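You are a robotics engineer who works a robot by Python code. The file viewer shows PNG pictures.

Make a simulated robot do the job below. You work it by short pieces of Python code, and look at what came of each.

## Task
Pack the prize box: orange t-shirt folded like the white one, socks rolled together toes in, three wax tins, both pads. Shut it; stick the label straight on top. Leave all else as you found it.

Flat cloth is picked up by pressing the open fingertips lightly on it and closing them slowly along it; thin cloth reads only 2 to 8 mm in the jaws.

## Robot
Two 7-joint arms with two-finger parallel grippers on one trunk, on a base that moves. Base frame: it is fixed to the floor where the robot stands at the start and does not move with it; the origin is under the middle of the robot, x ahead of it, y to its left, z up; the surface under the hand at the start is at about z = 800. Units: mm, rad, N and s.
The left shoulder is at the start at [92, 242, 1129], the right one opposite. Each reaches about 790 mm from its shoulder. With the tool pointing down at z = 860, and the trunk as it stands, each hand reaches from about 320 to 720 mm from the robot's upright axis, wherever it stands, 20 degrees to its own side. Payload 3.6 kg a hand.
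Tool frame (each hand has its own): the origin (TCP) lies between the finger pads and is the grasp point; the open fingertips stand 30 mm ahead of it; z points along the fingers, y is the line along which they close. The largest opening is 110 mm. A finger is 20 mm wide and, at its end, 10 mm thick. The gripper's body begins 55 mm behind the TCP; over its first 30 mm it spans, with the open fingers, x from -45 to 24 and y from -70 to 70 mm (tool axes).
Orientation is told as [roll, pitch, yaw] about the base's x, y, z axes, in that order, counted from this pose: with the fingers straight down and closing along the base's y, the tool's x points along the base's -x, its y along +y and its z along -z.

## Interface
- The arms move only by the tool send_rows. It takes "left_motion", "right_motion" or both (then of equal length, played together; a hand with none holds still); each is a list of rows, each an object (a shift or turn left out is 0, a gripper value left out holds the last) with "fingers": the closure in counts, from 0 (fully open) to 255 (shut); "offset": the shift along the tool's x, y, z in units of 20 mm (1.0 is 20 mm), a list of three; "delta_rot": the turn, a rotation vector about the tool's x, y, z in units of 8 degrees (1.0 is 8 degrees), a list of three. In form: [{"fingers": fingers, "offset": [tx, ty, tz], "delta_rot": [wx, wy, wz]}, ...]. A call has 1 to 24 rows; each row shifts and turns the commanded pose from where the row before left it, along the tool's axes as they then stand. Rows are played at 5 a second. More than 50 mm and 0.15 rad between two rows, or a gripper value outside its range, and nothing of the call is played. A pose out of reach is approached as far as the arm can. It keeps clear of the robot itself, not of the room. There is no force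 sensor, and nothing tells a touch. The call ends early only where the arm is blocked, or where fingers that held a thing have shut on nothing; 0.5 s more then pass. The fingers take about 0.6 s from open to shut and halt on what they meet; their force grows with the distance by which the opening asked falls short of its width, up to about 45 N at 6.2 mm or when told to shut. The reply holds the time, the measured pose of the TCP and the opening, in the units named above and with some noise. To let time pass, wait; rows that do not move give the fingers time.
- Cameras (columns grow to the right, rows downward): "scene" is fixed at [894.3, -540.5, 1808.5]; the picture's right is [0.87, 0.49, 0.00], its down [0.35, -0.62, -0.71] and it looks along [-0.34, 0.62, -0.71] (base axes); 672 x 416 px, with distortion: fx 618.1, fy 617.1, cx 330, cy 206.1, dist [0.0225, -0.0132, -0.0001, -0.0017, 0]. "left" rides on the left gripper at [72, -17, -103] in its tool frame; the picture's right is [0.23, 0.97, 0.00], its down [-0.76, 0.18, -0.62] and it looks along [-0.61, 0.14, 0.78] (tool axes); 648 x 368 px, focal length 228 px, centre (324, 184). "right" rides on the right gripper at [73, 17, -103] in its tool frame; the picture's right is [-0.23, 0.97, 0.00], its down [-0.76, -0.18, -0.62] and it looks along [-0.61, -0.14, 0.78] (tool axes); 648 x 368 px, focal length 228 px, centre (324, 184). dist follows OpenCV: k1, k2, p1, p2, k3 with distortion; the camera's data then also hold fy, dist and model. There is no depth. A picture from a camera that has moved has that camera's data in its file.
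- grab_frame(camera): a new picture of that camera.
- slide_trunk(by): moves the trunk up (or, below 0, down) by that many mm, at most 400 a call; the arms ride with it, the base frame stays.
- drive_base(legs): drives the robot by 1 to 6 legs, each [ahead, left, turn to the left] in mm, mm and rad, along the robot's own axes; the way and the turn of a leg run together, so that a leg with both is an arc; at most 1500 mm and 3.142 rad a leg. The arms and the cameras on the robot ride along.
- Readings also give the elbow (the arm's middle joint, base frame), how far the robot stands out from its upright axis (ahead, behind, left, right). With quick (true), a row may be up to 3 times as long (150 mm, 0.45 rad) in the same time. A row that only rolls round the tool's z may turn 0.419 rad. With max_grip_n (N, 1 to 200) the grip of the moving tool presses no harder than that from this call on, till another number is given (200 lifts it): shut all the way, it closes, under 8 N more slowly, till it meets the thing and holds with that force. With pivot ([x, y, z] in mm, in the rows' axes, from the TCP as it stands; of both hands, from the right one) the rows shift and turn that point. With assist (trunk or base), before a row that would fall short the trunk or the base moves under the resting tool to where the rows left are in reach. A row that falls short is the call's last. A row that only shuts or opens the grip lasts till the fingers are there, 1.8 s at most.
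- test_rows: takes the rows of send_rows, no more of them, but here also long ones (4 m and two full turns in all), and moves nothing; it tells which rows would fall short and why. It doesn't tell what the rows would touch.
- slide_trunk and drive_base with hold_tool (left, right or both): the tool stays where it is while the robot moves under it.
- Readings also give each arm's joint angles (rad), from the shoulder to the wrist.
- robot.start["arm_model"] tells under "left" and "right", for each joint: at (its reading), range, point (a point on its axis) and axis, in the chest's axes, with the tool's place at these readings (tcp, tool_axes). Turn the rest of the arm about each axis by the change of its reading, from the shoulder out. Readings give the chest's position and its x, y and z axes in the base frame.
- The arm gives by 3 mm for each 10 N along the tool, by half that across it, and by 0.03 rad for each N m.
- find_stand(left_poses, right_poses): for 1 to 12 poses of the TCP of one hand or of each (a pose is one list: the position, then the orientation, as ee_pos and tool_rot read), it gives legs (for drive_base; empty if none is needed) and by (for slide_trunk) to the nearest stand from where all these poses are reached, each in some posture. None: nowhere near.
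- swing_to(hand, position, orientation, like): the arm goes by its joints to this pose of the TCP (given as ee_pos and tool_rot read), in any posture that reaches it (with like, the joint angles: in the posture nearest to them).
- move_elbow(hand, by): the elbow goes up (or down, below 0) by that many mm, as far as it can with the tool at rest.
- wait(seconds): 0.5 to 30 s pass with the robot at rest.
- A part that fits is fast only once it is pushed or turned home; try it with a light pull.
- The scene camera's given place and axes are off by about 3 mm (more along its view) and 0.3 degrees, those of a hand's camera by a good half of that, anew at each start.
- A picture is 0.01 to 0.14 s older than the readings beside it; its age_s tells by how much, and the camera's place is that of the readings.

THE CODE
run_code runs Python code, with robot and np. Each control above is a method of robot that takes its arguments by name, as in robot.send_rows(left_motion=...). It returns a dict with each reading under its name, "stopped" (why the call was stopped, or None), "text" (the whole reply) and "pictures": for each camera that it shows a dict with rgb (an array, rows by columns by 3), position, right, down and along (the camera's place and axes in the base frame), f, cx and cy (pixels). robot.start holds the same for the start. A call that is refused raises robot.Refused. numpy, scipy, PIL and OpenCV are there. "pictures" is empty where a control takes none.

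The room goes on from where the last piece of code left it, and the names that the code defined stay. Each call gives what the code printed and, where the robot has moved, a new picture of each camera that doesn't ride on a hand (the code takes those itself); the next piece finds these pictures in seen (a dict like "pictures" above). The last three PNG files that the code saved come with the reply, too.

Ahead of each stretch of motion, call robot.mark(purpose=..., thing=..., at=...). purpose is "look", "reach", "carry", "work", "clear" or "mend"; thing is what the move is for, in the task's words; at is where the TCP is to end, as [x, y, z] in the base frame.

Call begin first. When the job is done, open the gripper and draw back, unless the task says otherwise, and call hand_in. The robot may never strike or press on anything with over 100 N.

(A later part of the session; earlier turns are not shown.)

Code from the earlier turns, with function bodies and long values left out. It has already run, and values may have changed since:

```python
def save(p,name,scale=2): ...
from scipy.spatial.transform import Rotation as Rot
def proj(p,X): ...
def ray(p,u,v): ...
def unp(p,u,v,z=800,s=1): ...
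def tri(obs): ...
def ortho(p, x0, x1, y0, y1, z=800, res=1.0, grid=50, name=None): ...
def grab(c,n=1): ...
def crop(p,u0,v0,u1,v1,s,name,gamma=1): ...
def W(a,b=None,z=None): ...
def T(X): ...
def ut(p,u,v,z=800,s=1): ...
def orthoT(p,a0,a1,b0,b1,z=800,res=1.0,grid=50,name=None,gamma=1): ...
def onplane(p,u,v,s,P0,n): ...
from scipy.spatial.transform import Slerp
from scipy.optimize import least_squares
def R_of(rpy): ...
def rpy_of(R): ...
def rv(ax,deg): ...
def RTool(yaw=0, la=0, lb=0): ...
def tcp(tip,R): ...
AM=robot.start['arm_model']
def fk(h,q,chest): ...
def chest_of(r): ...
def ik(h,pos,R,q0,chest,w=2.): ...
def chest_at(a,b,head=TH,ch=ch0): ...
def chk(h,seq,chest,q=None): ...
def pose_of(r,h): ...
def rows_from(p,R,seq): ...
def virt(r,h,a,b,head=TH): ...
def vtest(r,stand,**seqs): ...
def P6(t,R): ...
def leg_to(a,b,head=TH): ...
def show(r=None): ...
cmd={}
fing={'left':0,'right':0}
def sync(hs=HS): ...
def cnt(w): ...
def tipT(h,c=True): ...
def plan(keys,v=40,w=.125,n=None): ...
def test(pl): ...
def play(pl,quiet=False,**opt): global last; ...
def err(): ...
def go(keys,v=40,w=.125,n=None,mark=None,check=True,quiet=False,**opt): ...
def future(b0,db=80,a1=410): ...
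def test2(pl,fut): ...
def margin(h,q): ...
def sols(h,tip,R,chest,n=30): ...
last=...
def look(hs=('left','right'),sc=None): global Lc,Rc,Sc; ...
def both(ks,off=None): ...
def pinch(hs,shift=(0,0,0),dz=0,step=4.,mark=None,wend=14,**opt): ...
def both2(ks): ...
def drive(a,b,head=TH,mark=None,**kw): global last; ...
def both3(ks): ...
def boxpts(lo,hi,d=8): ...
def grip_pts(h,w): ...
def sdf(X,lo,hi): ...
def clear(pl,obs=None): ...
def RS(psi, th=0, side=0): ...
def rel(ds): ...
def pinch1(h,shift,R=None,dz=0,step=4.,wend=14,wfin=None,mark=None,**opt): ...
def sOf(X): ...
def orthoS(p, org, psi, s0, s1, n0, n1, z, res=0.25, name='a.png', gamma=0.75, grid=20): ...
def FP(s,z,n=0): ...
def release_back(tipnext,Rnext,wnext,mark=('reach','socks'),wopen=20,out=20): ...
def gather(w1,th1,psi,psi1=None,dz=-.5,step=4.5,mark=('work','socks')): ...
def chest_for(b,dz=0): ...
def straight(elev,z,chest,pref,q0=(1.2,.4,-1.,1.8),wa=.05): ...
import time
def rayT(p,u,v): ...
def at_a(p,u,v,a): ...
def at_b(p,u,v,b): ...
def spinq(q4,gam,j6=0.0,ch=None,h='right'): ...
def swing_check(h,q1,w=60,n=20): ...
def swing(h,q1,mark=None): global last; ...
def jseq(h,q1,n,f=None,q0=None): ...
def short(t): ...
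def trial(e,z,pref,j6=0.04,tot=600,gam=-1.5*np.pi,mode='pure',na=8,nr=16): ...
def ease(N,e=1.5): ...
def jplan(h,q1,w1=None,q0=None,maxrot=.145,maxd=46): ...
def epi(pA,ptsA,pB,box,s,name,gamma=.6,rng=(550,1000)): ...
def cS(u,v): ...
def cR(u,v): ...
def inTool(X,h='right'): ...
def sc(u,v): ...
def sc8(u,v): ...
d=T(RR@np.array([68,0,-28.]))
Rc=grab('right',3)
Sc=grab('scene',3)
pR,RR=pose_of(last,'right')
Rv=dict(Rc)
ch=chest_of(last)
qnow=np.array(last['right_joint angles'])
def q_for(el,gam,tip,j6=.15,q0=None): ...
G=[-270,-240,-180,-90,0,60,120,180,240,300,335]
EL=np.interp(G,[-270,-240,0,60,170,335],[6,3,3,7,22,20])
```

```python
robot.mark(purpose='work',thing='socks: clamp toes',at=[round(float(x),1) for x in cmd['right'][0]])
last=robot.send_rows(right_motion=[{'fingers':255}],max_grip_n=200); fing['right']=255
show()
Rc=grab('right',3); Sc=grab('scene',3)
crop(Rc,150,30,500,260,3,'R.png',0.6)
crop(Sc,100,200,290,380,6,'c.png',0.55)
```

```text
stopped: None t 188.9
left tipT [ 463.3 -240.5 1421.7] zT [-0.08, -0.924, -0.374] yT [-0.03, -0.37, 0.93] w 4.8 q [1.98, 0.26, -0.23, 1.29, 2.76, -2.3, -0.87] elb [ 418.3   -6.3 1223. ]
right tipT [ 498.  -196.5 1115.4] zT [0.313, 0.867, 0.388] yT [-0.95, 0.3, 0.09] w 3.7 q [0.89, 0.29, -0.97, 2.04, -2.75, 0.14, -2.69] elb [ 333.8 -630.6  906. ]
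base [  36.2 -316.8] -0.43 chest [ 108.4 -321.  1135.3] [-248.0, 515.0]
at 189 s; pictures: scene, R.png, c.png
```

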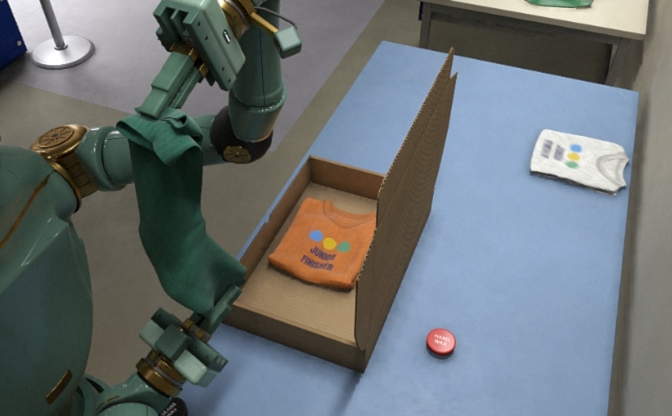

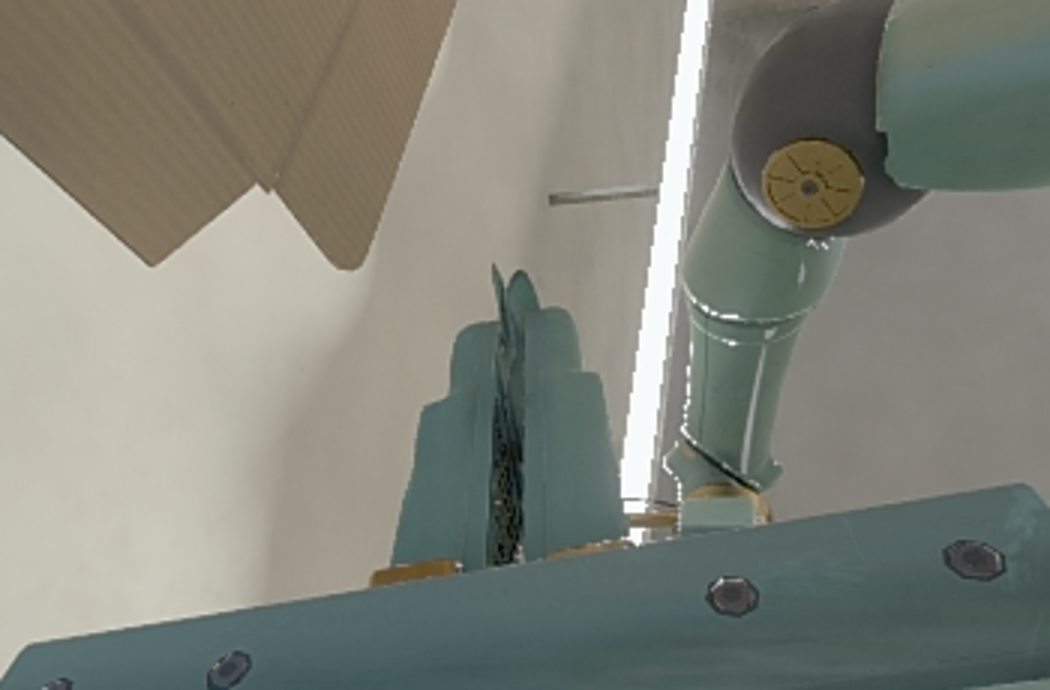

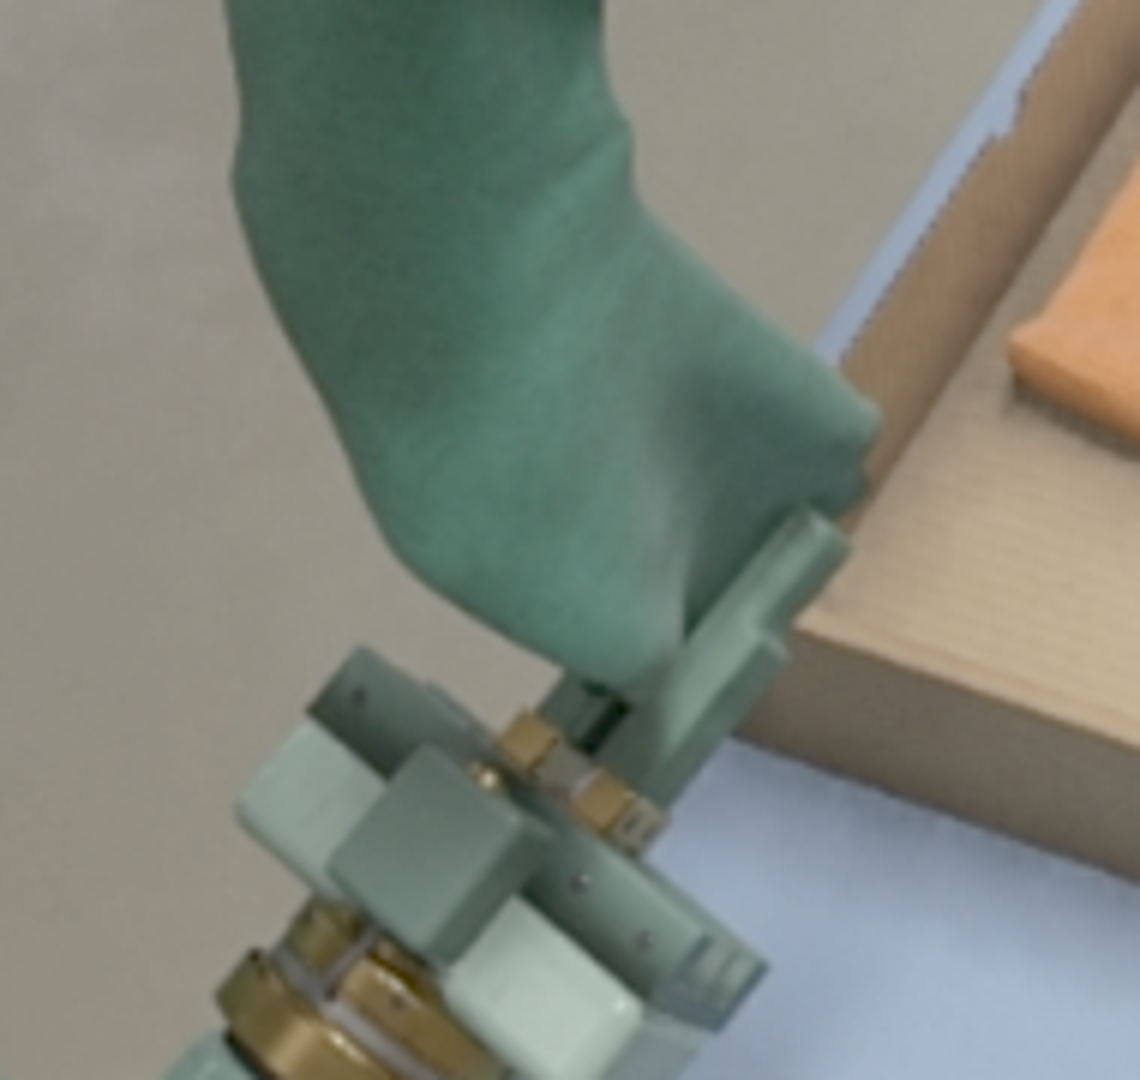

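```python
plL=plan({'left':[((400,-220,1385),RS(-185,-68)),((355,-190,1270),RS(-182,-62)),((365,-160,1120),RS(-175,-48))]},v=30)
N=len(plL['left']); print(N)
q1=q_for(4,-255,np.array([500,-200,1165.]))
q0=np.array(last['right_joint angles'])
P0,R0_,_=fk('right',q0,ch); dP=cmd['right'][0]-P0; dR=Rot.from_matrix(R0_.T@cmd['right'][1]).as_rotvec()
ss=np.r_[np.zeros(3),ease(N-3,2.5)]
sr=[]
for s in ss:
    P_,R_,_=fk('right',q0+s*(q1-q0),ch); sr.append((P_+(1-s)*dP,R_@Rot.from_rotvec((1-s)*dR).as_matrix(),255))
pl={**plL,'right':sr}
print([round(np.linalg.norm(a[0]+30*a[1][:,2]-b[0]-8*b[1][:,2])) for a,b in zip(pl['left'],pl['right'])])
tt=test(pl); print(tt); clear(pl)
# would the winding follow from there?
def wind_seq(g0,g1,n,tip=np.array([500,-200,1165.]),elf=None,j6=.15):
    out=[]
    for g in np.linspace(g0,g1,n+1)[1:]:
        e=elf(g) if elf else np.interp(g,[-270,-240,0,60,170,335],[5,3,3,7,22,20])
        P_,R_,_=fk('right',q_for(e,g,tip,j6),ch); out.append((P_,R_,None))
    return out
ws=wind_seq(-255,330,20)
print(short(robot.test_rows(right_motion=rows_from(*cmd['right'],[sr[i] for i in (N//2,3*N//4,N-1)]+ws))['text']))
```

```text
14
[313, 306, 298, 285, 263, 235, 209, 185, 163, 146, 139, 141, 148, 152]
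every row is in reach
 clear left {}
 clear right {}
('22', 'joint 7 at its end (1 is at the shoulder)', '0.0', '0.436')
at 189 s; pictures: scene
```

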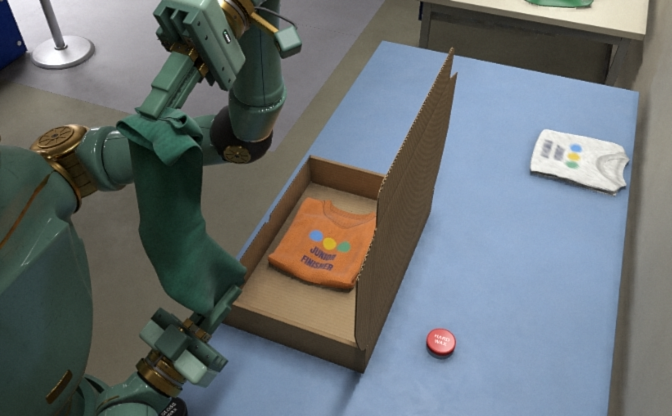

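```python
robot.mark(purpose='work',thing='socks: lower cuffs',at=[round(float(x),1) for x in pl['left'][-1][0]])
play(pl)
Rc=grab('right',2); Sc=grab('scene',3); Lc=grab('left',2)
crop(Rc,0,0,648,368,2,'R.png',0.6)
crop(Lc,0,0,648,368,2,'L.png',0.6)
crop(Sc,60,140,320,416,4,'c.png',0.55)
```

```text
rows 14
stopped: None t 192.6
left tipT [ 364.5 -159.6 1119.9] zT [0.061, -0.741, -0.669] yT [0.05, -0.67, 0.74] w 4.4 q [1.1, 0.98, -0.12, 2.4, 2.74, -1.91, -1.05] elb [ 285.4  178.  1046. ]
right tipT [ 501.4 -199.8 1164.5] zT [0.159, 0.985, 0.071] yT [-0.93, 0.13, 0.33] w 3.7 q [1.62, 0.52, -1.34, 2.02, -2.13, 0.16, -2.38] elb [ 408.4 -695.3 1096.1]
base [  36.2 -316.8] -0.43 chest [ 108.6 -320.9 1135.3] [-248.0, 515.0]
 err left [-0.5  0.4 -0.1] [-0.0, -0.0, -0.005]
 err right [ 1.4  0.2 -0.5] [0.001, -0.004, 0.001]
at 193 s; pictures: scene, R.png, L.png, c.png
```

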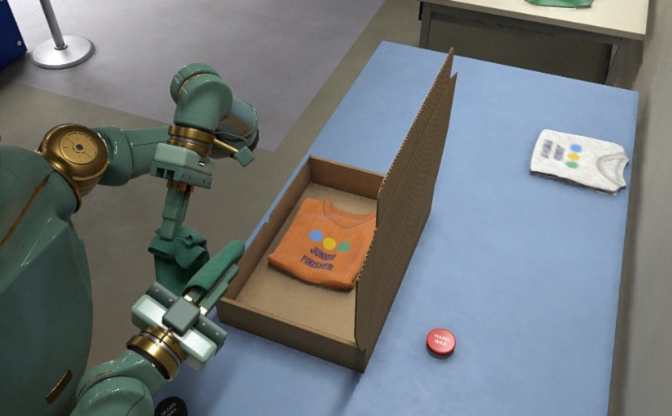

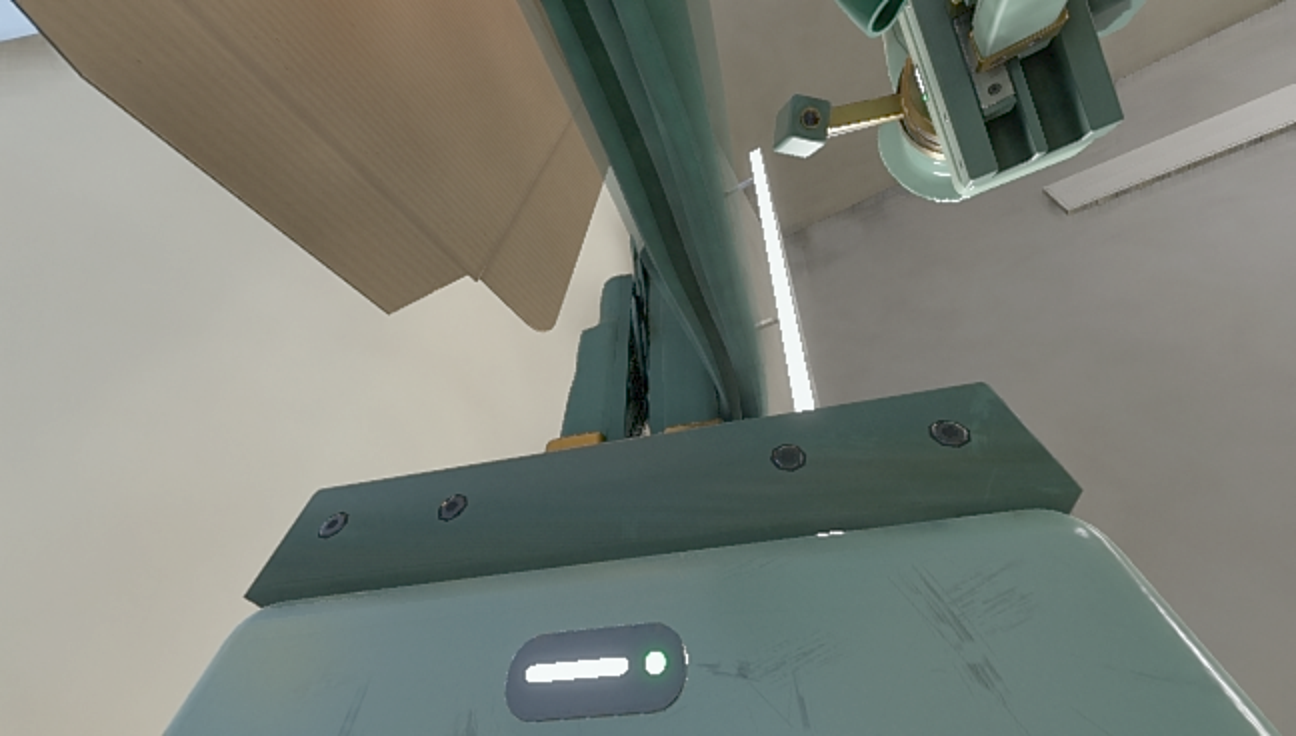

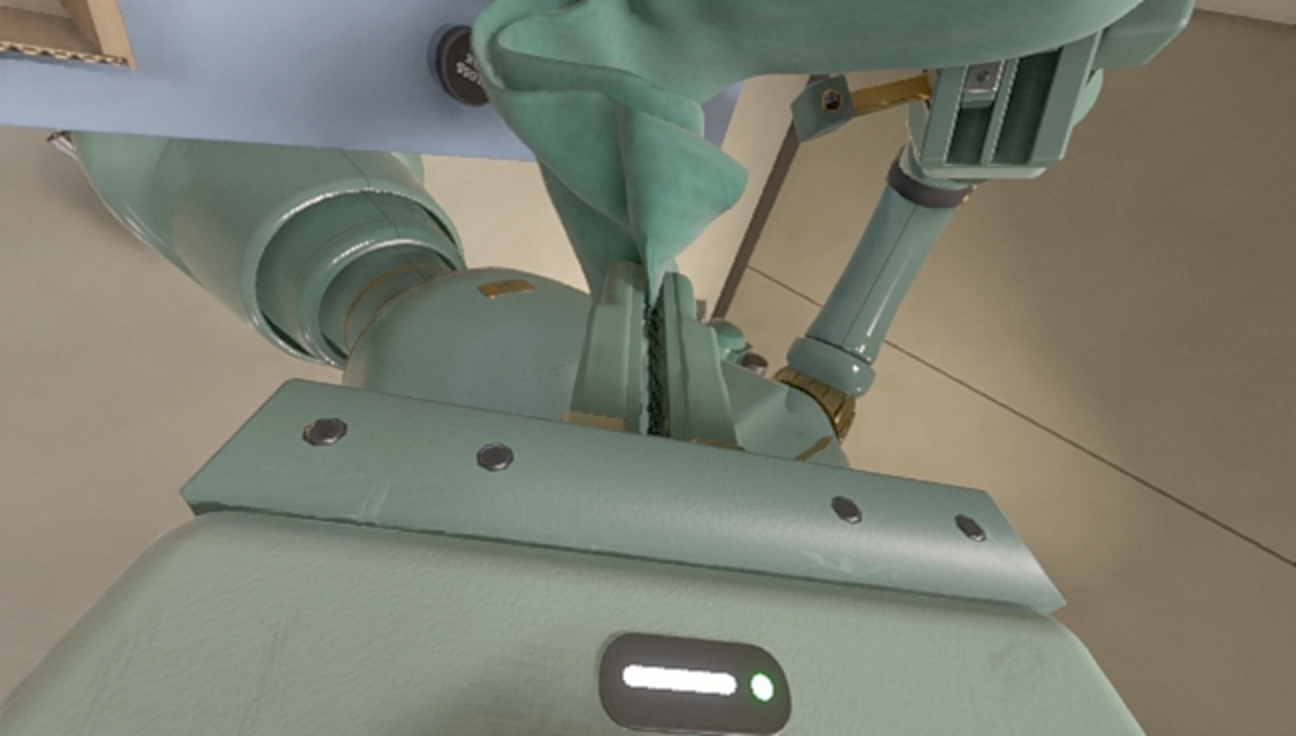

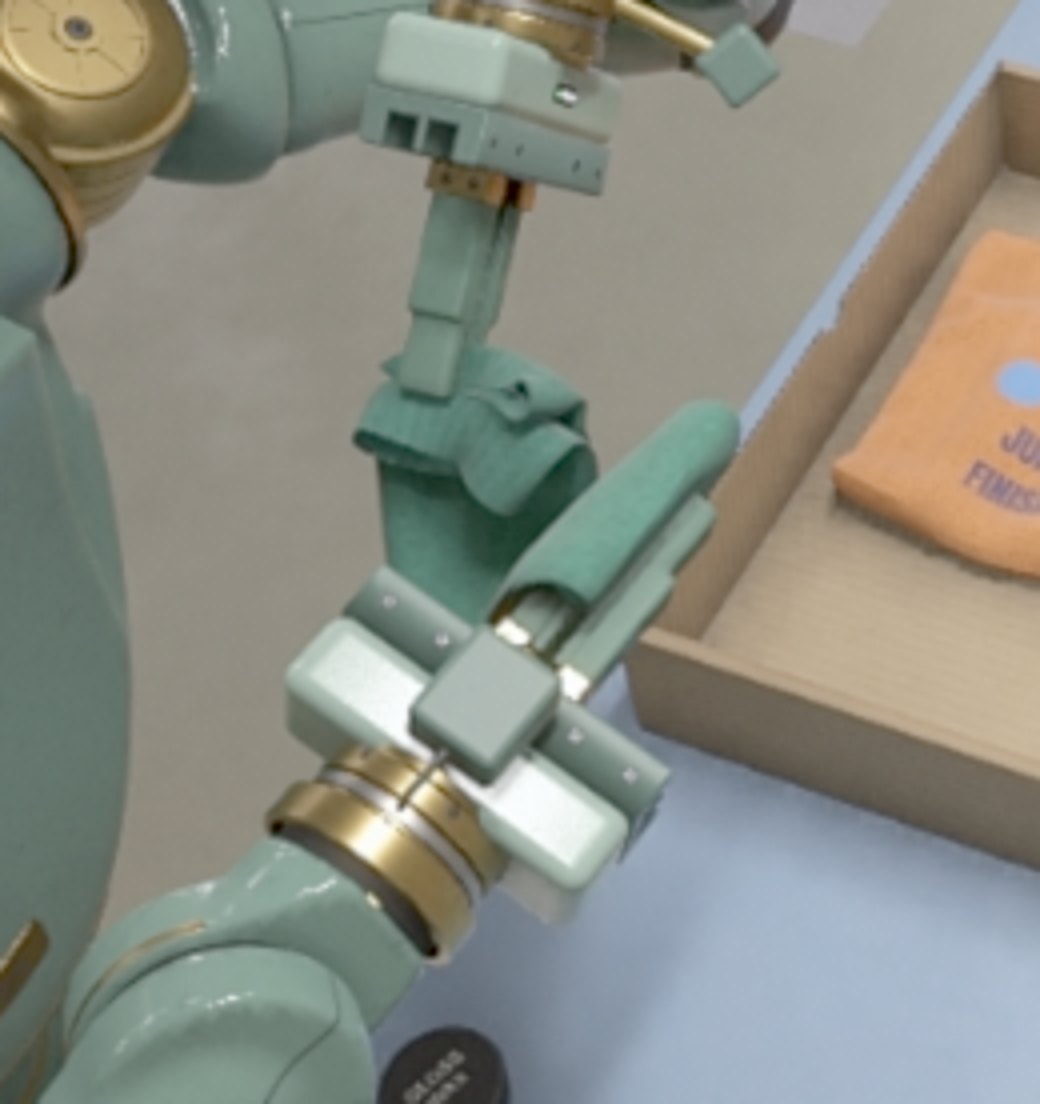

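```python
def Rzx(z,x):
    z=np.array(z,float); z/=np.linalg.norm(z); x=np.array(x,float); x=x-z*(x@z); x/=np.linalg.norm(x)
    return np.column_stack([W(x),W(np.cross(z,x)),W(z)])
print(W([1,0,0]),W([0,0,1]))
Rw=Rzx([-.12,-.7,-.7],[0,0,1])
t0=tipT('left'); zl=T(cmd['left'][1][:,2])
pl=plan({'left':[(t0-3*zl,None,40),(t0-40*zl+[10,5,10],cmd['left'][1]@rv([0,0,1],12),65),((505,-80,1275),Rw,75)]},v=30,w=.135)
print(len(pl['left']),test(pl)); clear(pl)
q,e=ik('left',tcp(np.array([505,-80,1275.]),Rw),Rw,np.array(last['left_joint angles']),ch); print(q.round(2),e)
q,e=ik('left',tcp(np.array([505,-180,1150.]),Rw),Rw,q,ch); print(q.round(2),e)
q,e=ik('left',tcp(np.array([450,40,815.]),Rw),Rw,q,ch); print(q.round(2),e)
```

```text
[1.  0.1 0. ] [0. 0. 1.]
17 left hand would fall short: row 4, 5, 6, 7, 8, 9, 10, 11, 12, 13, 14, 15, 16 (row 4: joint 5 at its end (1 is at the shoulder); short by 9.0 mm and 0.052 rad; another posture of the arm reaches the last pose; with assist the robot looks for a place from which the rows are in reach)
 clear left {}
[ 1.8  0.9 -0.6  1.5  2.9 -2.2 -3. ] 64.06346786815855
[ 1.6  0.7 -0.6  1.7  2.8 -2.2 -3. ] 0.01074884870625287
[ 0.4  0.7  0.2  1.7  2.8 -2.9 -3. ] 71.0242727607522
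at 193 s; pictures: scene
```

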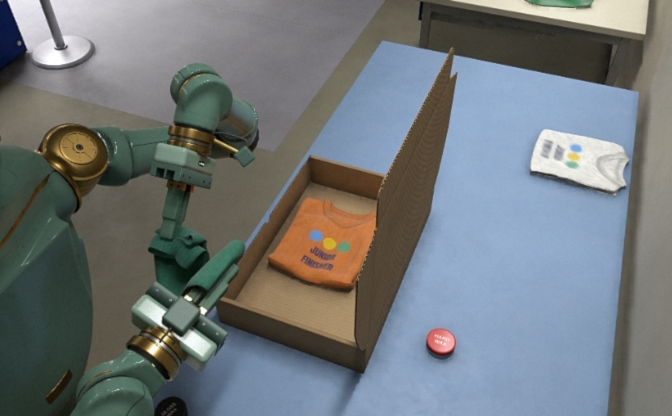

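```python
lo,hi=np.array(AM['left']['range']).T; print(np.array(AM['left']['range']).round(2).tolist())
qL=np.array(last['left_joint angles'])
def Rgrip(axis,phi,beta,sgn):
    """tool aimed at a roll with the given axis (toward its free end); phi: where the hand stands round the axis (0 top, -90 robot side); beta: lean toward the free end"""
    ax=np.array(axis,float); ax/=np.linalg.norm(ax); up=np.array([0,0,1.]); up=up-ax*(up@ax); up/=np.linalg.norm(up)
    r=Rot.from_rotvec(ax*np.radians(phi)).apply(up)
    z=-(r*np.cos(np.radians(beta))+ax*np.sin(np.radians(beta))); y=sgn*np.cross(ax,r); x=np.cross(y,z)
    return np.column_stack([W(x),W(y),W(z)])
def marg(q): return round(float(np.minimum(q-lo,hi-q).min()),2)
axh=[.2,.97,.1]
for sgn in (1,-1):
  for beta in (0,20,45,70):
    for phi in (0,-45,-90):
        R1=Rgrip(axh,phi,beta,sgn); q0=qL.copy(); q0[4]=2.; q0[6]=-2.2 if T(R1[:,0])[1]<0 else .5
        q,e=ik('left',tcp(np.array([505,-175,1165.]),R1),R1,q0,ch,w=1.)
        print(sgn,beta,phi,'x',T(R1[:,0]).round(1).tolist(),q.round(2).tolist(),round(e),marg(q))
  for beta in (0,20,45):
        R2=Rgrip([0,1,0],0,beta,sgn); q0=np.array([.8,.6,-.8,1.7,1.8,-1.8,-2.2 if T(R2[:,0])[1]<0 else .5]); q,e=ik('left',tcp(np.array([450,40,812.]),R2),R2,q0,ch,w=1.)
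        print('   place',sgn,beta,q.round(2).tolist(),round(e),marg(q))
```

```text
[[-1.15, 2.97], [-0.4, 2.57], [-2.57, 2.57], [0.03, 2.51], [-2.86, 2.86], [-2.86, 2.86], [-3.0, 3.0]]
1 0 0 x [0.2, 1.0, 0.1] [2.54, 0.52, -1.8, 1.65, 2.85, -2.13, 0.04] 16 0.01
1 0 -45 x [0.2, 1.0, 0.1] [1.95, 0.69, -0.99, 2.29, 2.28, -2.46, 0.59] 0 0.22
1 0 -90 x [0.2, 1.0, 0.1] [1.27, 0.46, -0.7, 2.5, 1.02, -2.31, 0.02] 69 0.01
1 20 0 x [0.2, 0.9, -0.2] [2.25, 0.69, -1.45, 1.65, 2.85, -2.13, 0.07] 13 0.01
1 20 -45 x [0.4, 0.9, -0.1] [1.59, 0.73, -0.56, 2.27, 2.22, -2.26, 0.18] 0 0.25
1 20 -90 x [0.5, 0.8, 0.1] [0.83, 0.19, 0.11, 2.5, 1.5, -1.94, -0.96] 42 0.01
1 45 0 x [0.2, 0.8, -0.6] [1.77, 0.77, -0.89, 1.66, 2.85, -2.12, 0.09] 7 0.01
1 45 -45 x [0.6, 0.6, -0.4] [1.26, 0.66, -0.2, 2.12, 2.33, -2.09, -0.24] 0 0.39
1 45 -90 x [0.8, 0.5, 0.1] [0.79, 0.26, 0.24, 2.39, 1.93, -1.88, -1.13] 0 0.12
1 70 0 x [0.1, 0.4, -0.9] [1.31, 0.63, -0.33, 1.67, 2.85, -2.14, 0.12] 0 0.01
1 70 -45 x [0.7, 0.3, -0.6] [1.1, 0.48, -0.0, 1.9, 2.58, -2.12, -0.48] 0 0.28
1 70 -90 x [1.0, 0.1, 0.0] [0.95, 0.17, 0.29, 2.02, 2.49, -2.25, -1.14] 0 0.37
   place 1 0 [0.7, 1.2, -0.66, 2.07, 1.87, -1.97, -0.22] 0 0.44
   place 1 20 [0.3, 1.06, -0.09, 1.92, 2.07, -1.99, -0.52] 0 0.59
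   place 1 45 [0.24, 0.83, 0.18, 1.63, 2.41, -2.22, -0.68] 0 0.45
-1 0 0 x [-0.2, -1.0, -0.1] [2.45, 0.53, -1.69, 1.65, 2.85, -2.23, -2.99] 17 0.01
-1 0 -45 x [-0.2, -1.0, -0.1] [1.92, 0.67, -0.95, 2.29, 2.32, -2.53, -2.51] 0 0.22
-1 0 -90 x [-0.2, -1.0, -0.1] [1.39, 0.57, -0.83, 2.5, 1.06, -2.24, -2.99] 69 0.01
-1 20 0 x [-0.2, -0.9, 0.2] [2.18, 0.68, -1.35, 1.65, 2.85, -2.2, -2.99] 14 0.01
-1 20 -45 x [-0.4, -0.9, 0.1] [1.54, 0.67, -0.49, 2.27, 2.29, -2.4, -2.88] 0 0.12
-1 20 -90 x [-0.5, -0.8, -0.1] [1.2, 0.23, -0.07, 2.5, 2.11, -2.85, -2.99] 76 0.01
-1 45 0 x [-0.2, -0.8, 0.6] [1.73, 0.74, -0.82, 1.66, 2.85, -2.18, -2.99] 7 0.01
-1 45 -45 x [-0.6, -0.6, 0.4] [1.23, 0.37, 0.0, 2.12, 2.58, -2.65, -2.99] 0 0.01
-1 45 -90 x [-0.8, -0.5, -0.1] [1.13, 0.16, 0.21, 2.5, 2.53, -2.85, -2.99] 89 0.01
-1 70 0 x [-0.1, -0.4, 0.9] [1.3, 0.61, -0.31, 1.67, 2.85, -2.17, -2.99] 0 0.01
-1 70 -45 x [-0.7, -0.3, 0.6] [1.13, 0.14, 0.24, 1.94, 2.85, -2.81, -2.99] 11 0.01
-1 70 -90 x [-1.0, -0.1, -0.0] [1.14, 0.06, 0.35, 2.29, 2.85, -2.85, -2.99] 119 0.01
   place -1 0 [0.4, 0.76, -0.08, 2.07, 2.16, -2.84, -2.99] 0 0.01
   place -1 20 [0.36, 0.7, 0.13, 1.95, 2.43, -2.85, -2.99] 25 0.01
   place -1 45 [0.33, 0.61, 0.34, 1.77, 2.71, -2.85, -2.99] 54 0.01
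at 193 s; pictures: none, as the robot has not moved
```

```python
Rw=Rgrip(axh,-48,40,1); zw=T(Rw[:,2]); tw=np.array([505,-175,1165.])-100*zw; print(tw,zw)
pl=plan({'left':[(t0-2*zl,None,40),(t0-22*zl+[25,0,10],Slerp([0,1],Rot.from_matrix([cmd['left'][1],Rw]))(.3).as_matrix(),65),(tw,Rw,75)]},v=28,w=.13)
tt=test(pl); print(len(pl['left']),tt); clear(pl)
if 'every row' in tt:
    robot.mark(purpose='clear',thing='socks: let cuffs go',at=[round(float(x),1) for x in pl['left'][-1][0]])
    play(pl)
    time.sleep(1)
    Rc=grab('right',1); Sc=grab('scene',3); Lc=grab('left',1)
    crop(Rc,0,0,648,368,2,'R.png',0.6)
    crop(Lc,0,0,648,368,2,'L.png',0.6)
    crop(Sc,60,140,320,416,4,'c.png',0.55)
```

```text
[ 461.1 -105.9 1222.5] [ 0.4 -0.7 -0.6]
11 every row is in reach
 clear left {}
rows 11
stopped: None t 196.0
left tipT [ 461.1 -105.7 1222.7] zT [0.434, -0.693, -0.575] yT [0.64, -0.21, 0.74] w 73.4 q [1.5, 1.13, -0.35, 2.12, 2.54, -1.8, -0.46] elb [ 273.6  197.7 1120. ]
right tipT [ 501.3 -199.7 1164.5] zT [0.161, 0.984, 0.071] yT [-0.93, 0.13, 0.33] w 3.7 q [1.62, 0.52, -1.34, 2.02, -2.14, 0.16, -2.38] elb [ 408.3 -695.2 1094.9]
base [  36.2 -316.8] -0.43 chest [ 108.4 -320.9 1135.3] [-248.0, 515.0]
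 err left [-0.   0.2  0.3] [0.0, 0.001, -0.005]
 err right [ 1.3  0.3 -0.5] [0.001, -0.004, -0.001]
at 197 s; pictures: scene, R.png, L.png, c.png
```

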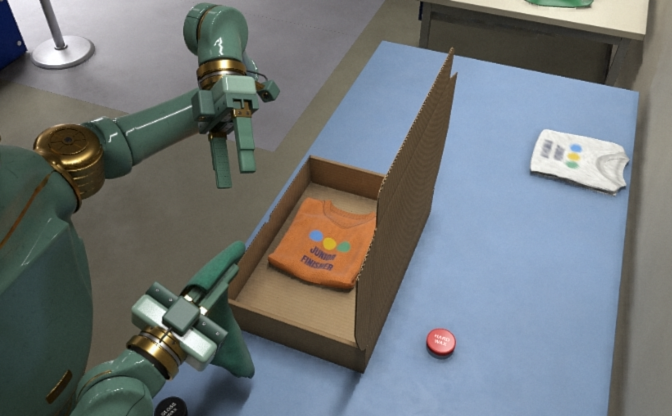

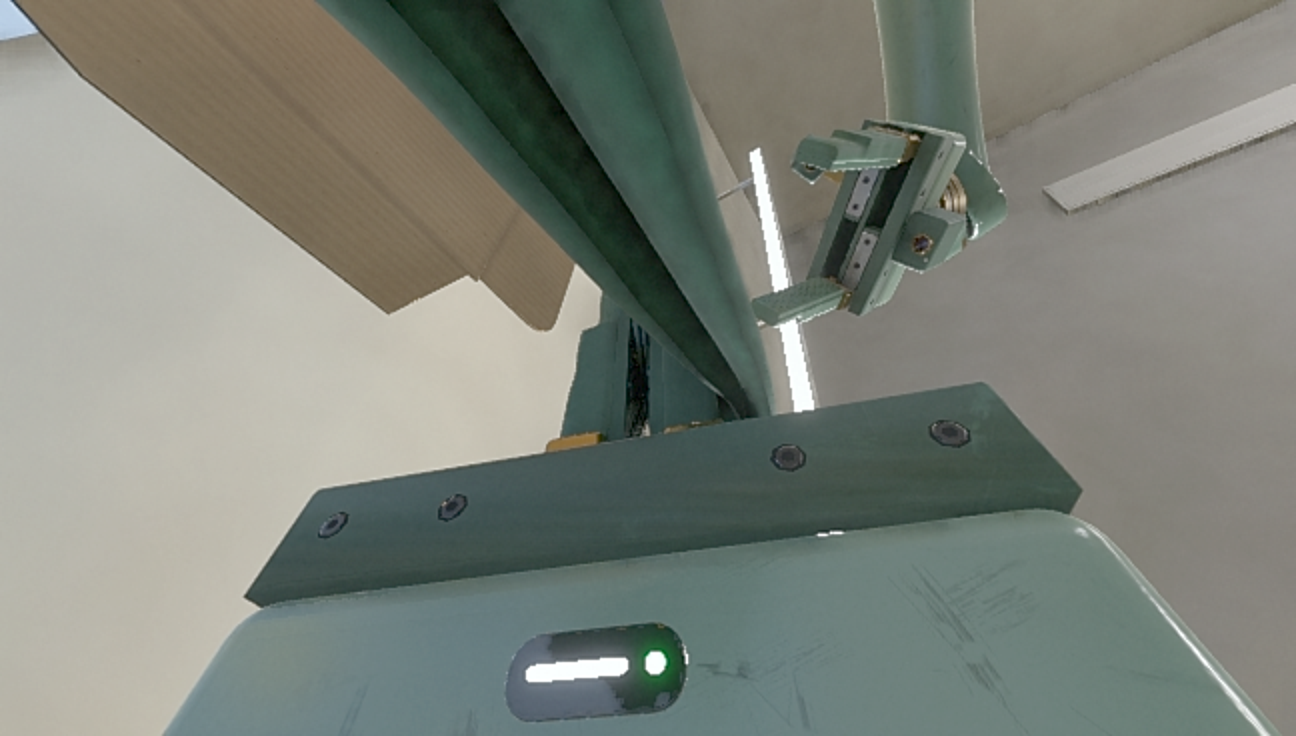

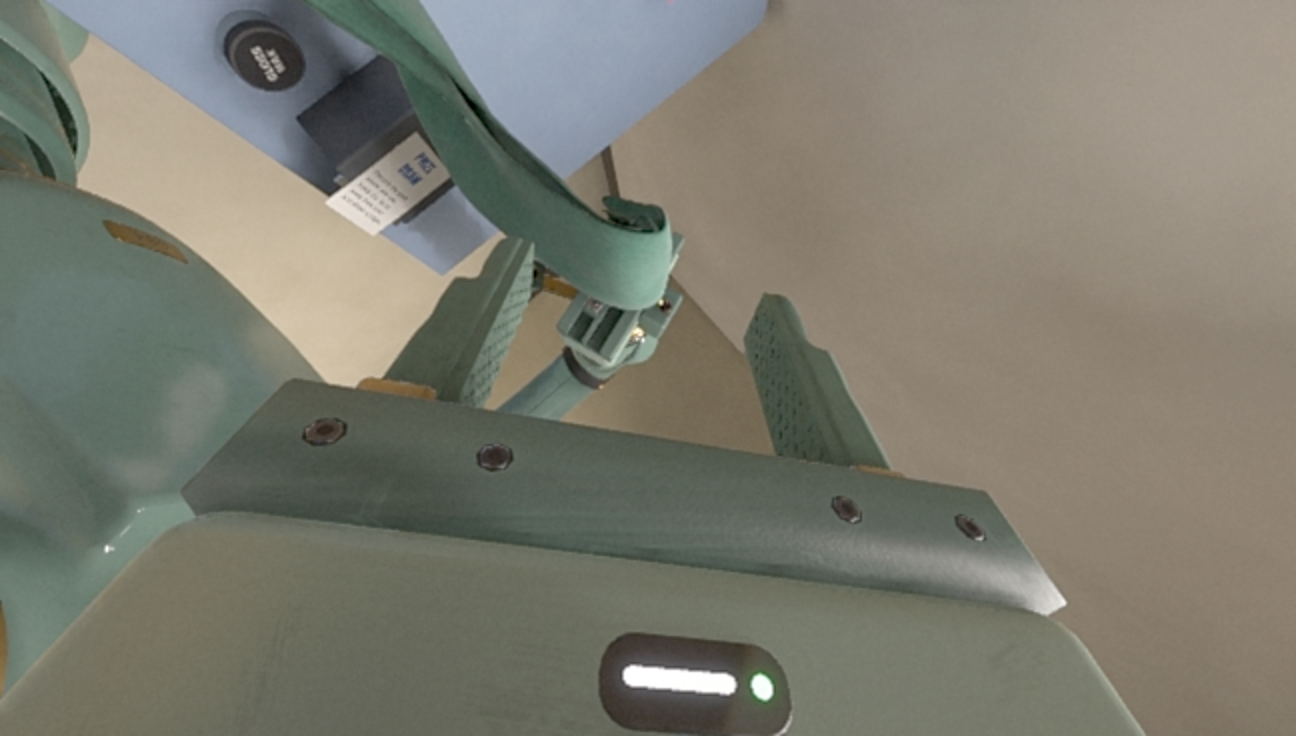

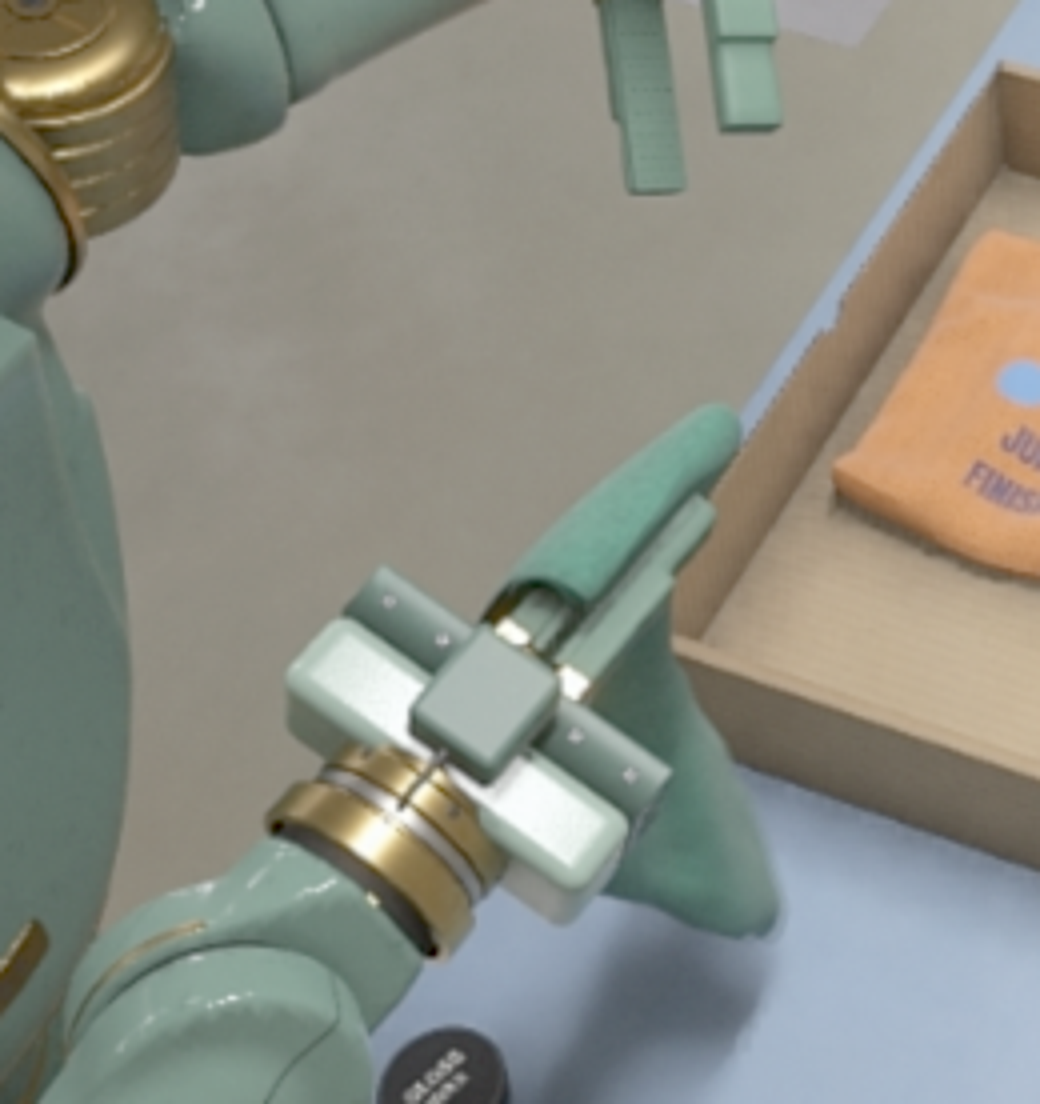

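```python
ch=chest_of(last); qnow=np.array(last['right_joint angles'])
def wtest(ws,g0,g1):
    r=short(robot.test_rows(right_motion=rows_from(*cmd['right'],ws))['text'])
    if isinstance(r,tuple): return round(g0+(g1-g0)*int(r[0])/len(ws)-np.degrees(float(r[3]))),r[1][:22],r[2]
    return r
for nm,tab in (('A',([-255,-200,0,60,170,345],[4,0,1,7,22,20])),('B',([-255,-200,-30,60,170,345],[4,0,1,10,18,14])),('C',([-255,-200,0,120,345],[4,0,1,15,8]))):
    for j6 in (.12,.18,.25):
        ws=wind_seq(-255,345,24,elf=lambda g:np.interp(g,*tab),j6=j6)
        print(nm,j6,wtest(ws,-255,345))
```

```text
A 0.12 (278, 'joint 7 at its end (1 ', '0.0')
A 0.18 (275, 'the arm would meet the', '1.0')
A 0.25 OK
B 0.12 (271, 'the arm would meet the', '1.0')
B 0.18 (268, 'joint 7 at its end (1 ', '1.0')
B 0.25 OK
C 0.12 (265, 'joint 7 at its end (1 ', '0.0')
C 0.18 (262, 'the arm would meet the', '0.0')
C 0.25 (340, 'joint 5, 7 at its end ', '1.0')
at 199 s; pictures: scene
```

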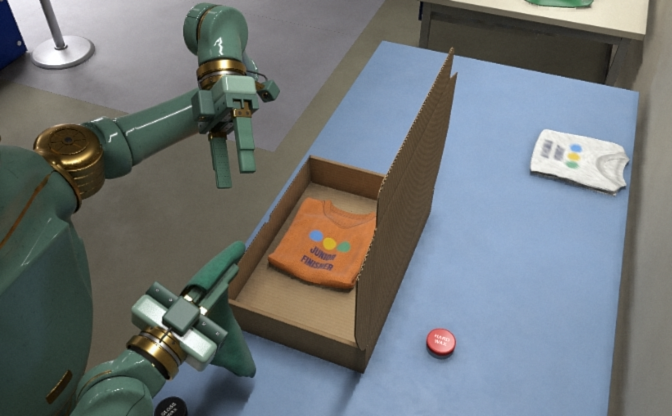

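```python
TAB=([-255,-200,0,60,170,345],[4,-1,0,7,22,20])
def wind(g0,g1,n,tip=np.array([500,-200,1165.]),tab=TAB,j6f=lambda g:np.interp(g,[-255,-190],[.16,.25]),tip1=None):
    out=[]
    for s in ease(n):
        g=g0+s*(g1-g0); tp=tip if tip1 is None else tip+s*(tip1-tip)
        P_,R_,_=fk('right',q_for(np.interp(g,*tab),g,tp,j6f(g)),ch); out.append((P_,R_,255))
    return out
ws=wind(-255,30,21)
rs=rows_from(*cmd['right'],ws); print(max(np.linalg.norm(r['delta_rot']) for r in rs)*8, max(np.linalg.norm(r['offset']) for r in rs)*20)
tt=test({'right':ws}); print(tt)
if 'every row' in tt:
    robot.mark(purpose='work',thing='socks: roll from the toes',at=[round(float(x),1) for x in ws[-1][0]])
    play({'right':ws},quick=True)
    Rc=grab('right',1); Sc=grab('scene',3); Lc=grab('left',2)
    crop(Rc,0,0,648,368,2,'R.png',0.6)
    crop(Lc,120,0,440,220,4,'L.png',0.7)
    crop(Sc,100,180,320,416,4,'c.png',0.55)
```

```text
15.157119599879511 0.8197457168466935
every row is in reach
rows 21
stopped: None t 203.7
left tipT [ 461.  -105.4 1222.5] zT [0.438, -0.691, -0.575] yT [0.64, -0.21, 0.74] w 73.4 q [1.51, 1.13, -0.35, 2.12, 2.54, -1.8, -0.45] elb [ 273.6  197.7 1120. ]
right tipT [ 501.2 -199.9 1165. ] zT [0.002, 0.998, 0.062] yT [-0.6, 0.05, -0.8] w 3.7 q [1.58, 0.49, -1.27, 1.89, -0.89, 0.33, 1.31] elb [ 410.5 -686.4 1083. ]
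base [  36.2 -316.8] -0.43 chest [ 108.8 -320.8 1134. ] [-248.0, 515.0]
 err left [-0.1  0.6  0.1] [-0.0, 0.002, -0.0]
 err right [1.2 0.1 0. ] [0.001, 0.005, 0.002]
at 204 s; pictures: scene, R.png, L.png, c.png
```

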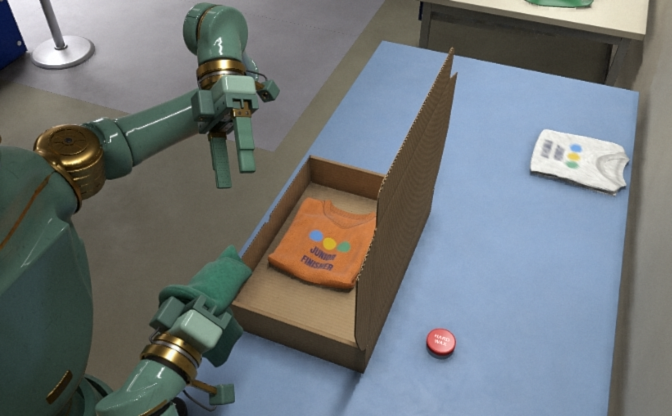

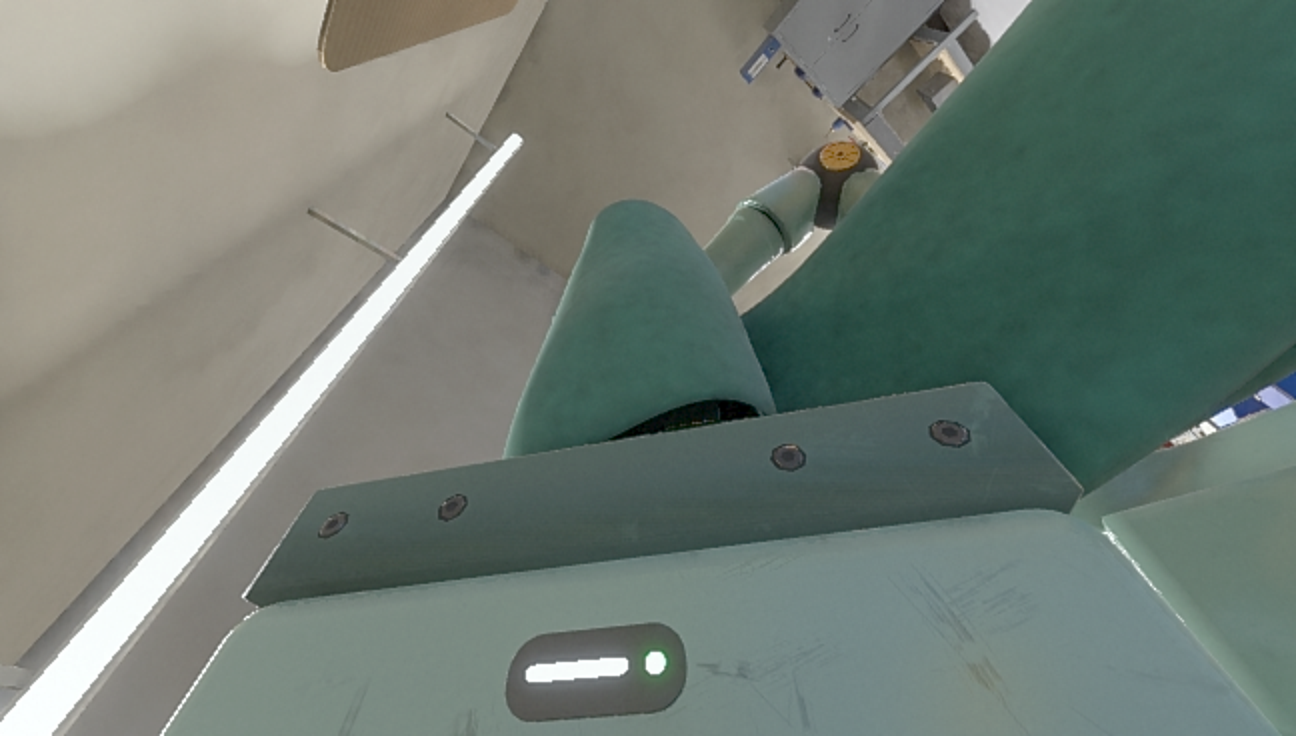

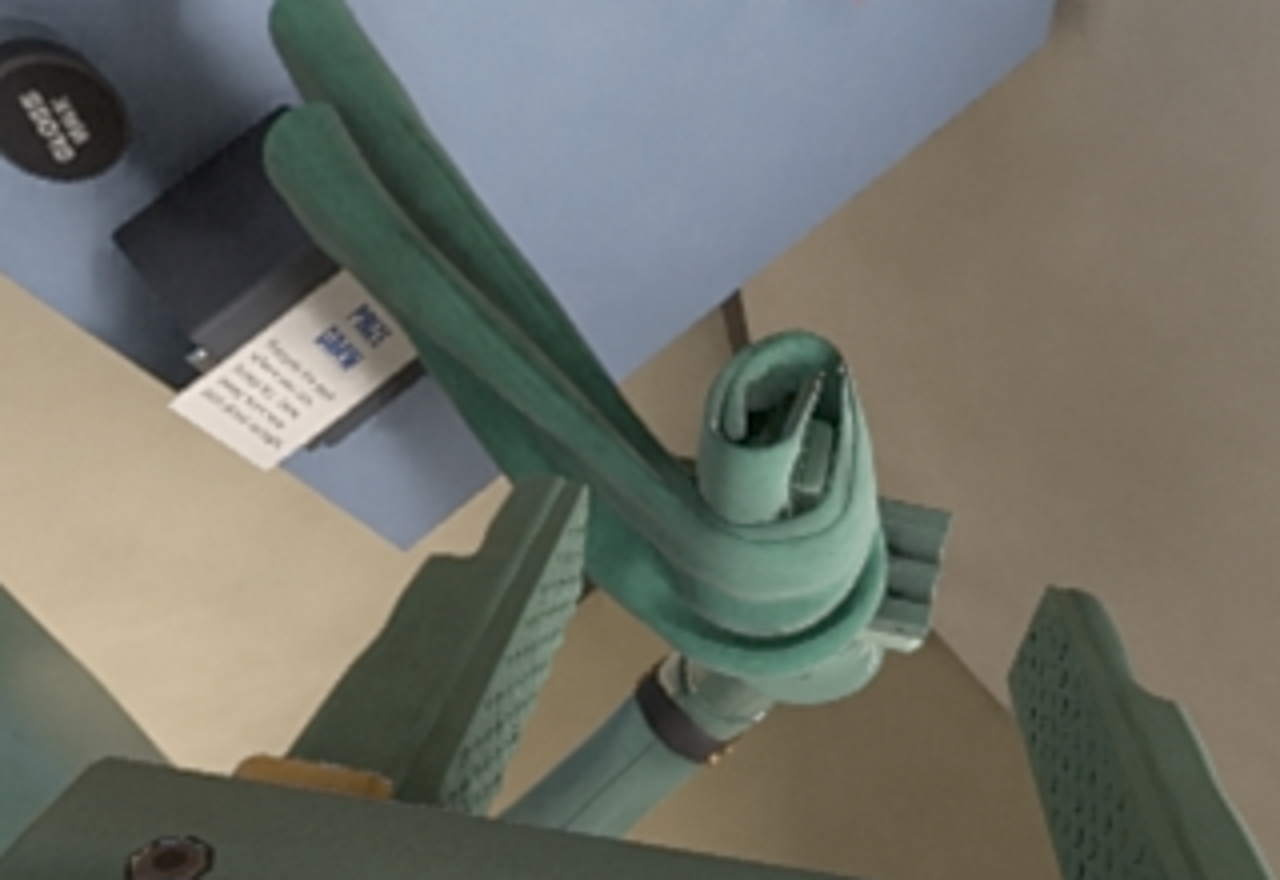

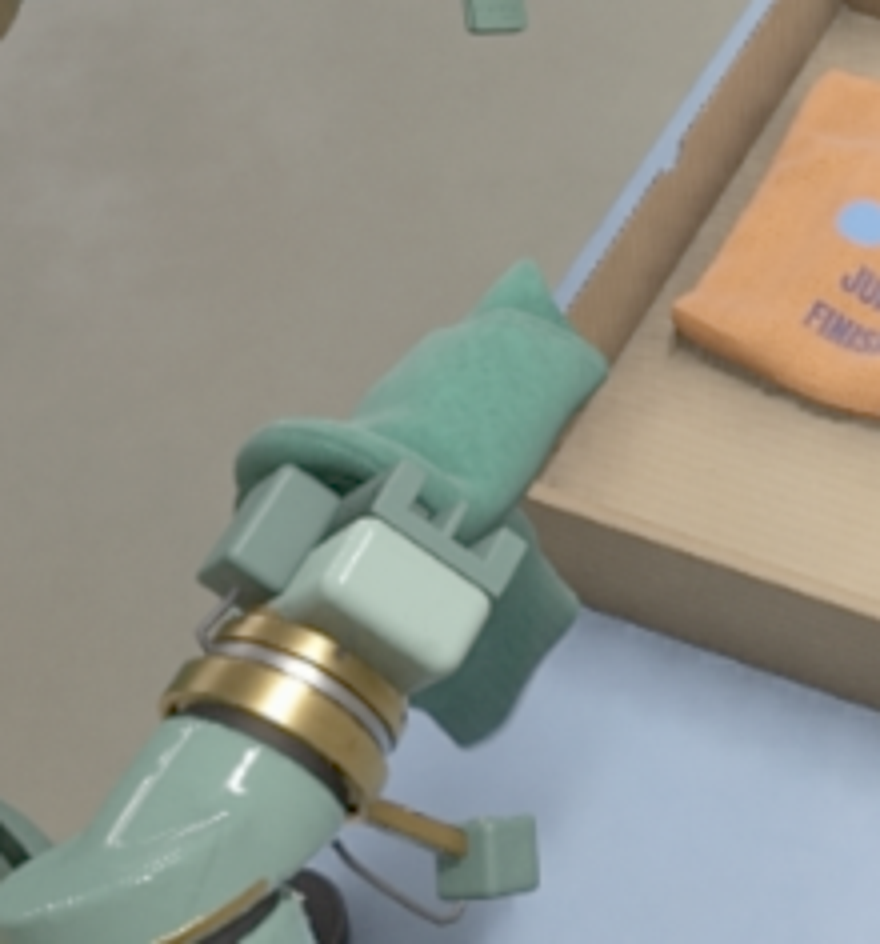

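```python
show()
Rc=grab('right',2); Sc=grab('scene',5); Lc=grab('left',4)
pR,RR=pose_of(last,'right')
crop(Lc,120,0,440,220,4,'L.png',0.7)
crop(Sc,130,220,270,400,7,'c.png',0.55)
crop(Rc,0,0,648,368,2,'R.png',0.6)
# tail plane: vertical, along the tool axis, 20 mm on my side
ax=RR[:,2]; nrm=np.cross(ax,[0,0,1.]); nrm/=np.linalg.norm(nrm)
for k,(u,v) in {'cuff1':(580,605),'cuff2':(468,745),'edge':(525,520)}.items():
    for off in (-30,-15,0):
        X=onplane(Sc,100+u/4,180+v/4,1,pR+off*nrm,nrm); print(k,off,T(X).round(),'along',round((X-pR)@ax))
```

```text
stopped: None t 203.7
left tipT [ 461.  -105.4 1222.5] zT [0.438, -0.691, -0.575] yT [0.64, -0.21, 0.74] w 73.4 q [1.51, 1.13, -0.35, 2.12, 2.54, -1.8, -0.45] elb [ 273.6  197.7 1120. ]
right tipT [ 501.2 -199.9 1165. ] zT [0.002, 0.998, 0.062] yT [-0.6, 0.05, -0.8] w 3.7 q [1.58, 0.49, -1.27, 1.89, -0.89, 0.33, 1.31] elb [ 410.5 -686.4 1083. ]
base [  36.2 -316.8] -0.43 chest [ 108.8 -320.8 1134. ] [-248.0, 515.0]
cuff1 -30 [ 471. -160.  929.] along 55
cuff1 -15 [ 486. -181.  966.] along 37
cuff1 0 [ 501. -201. 1004.] along 19
cuff2 -30 [ 471. -247.  954.] along -30
cuff2 -15 [ 486. -264.  990.] along -44
cuff2 0 [ 501. -281. 1026.] along -59
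edge -30 [ 471. -186. 1023.] along 35
edge -15 [ 486. -205. 1056.] along 18
edge 0 [ 501. -225. 1089.] along 1
at 205 s; pictures: L.png, c.png, R.png
```

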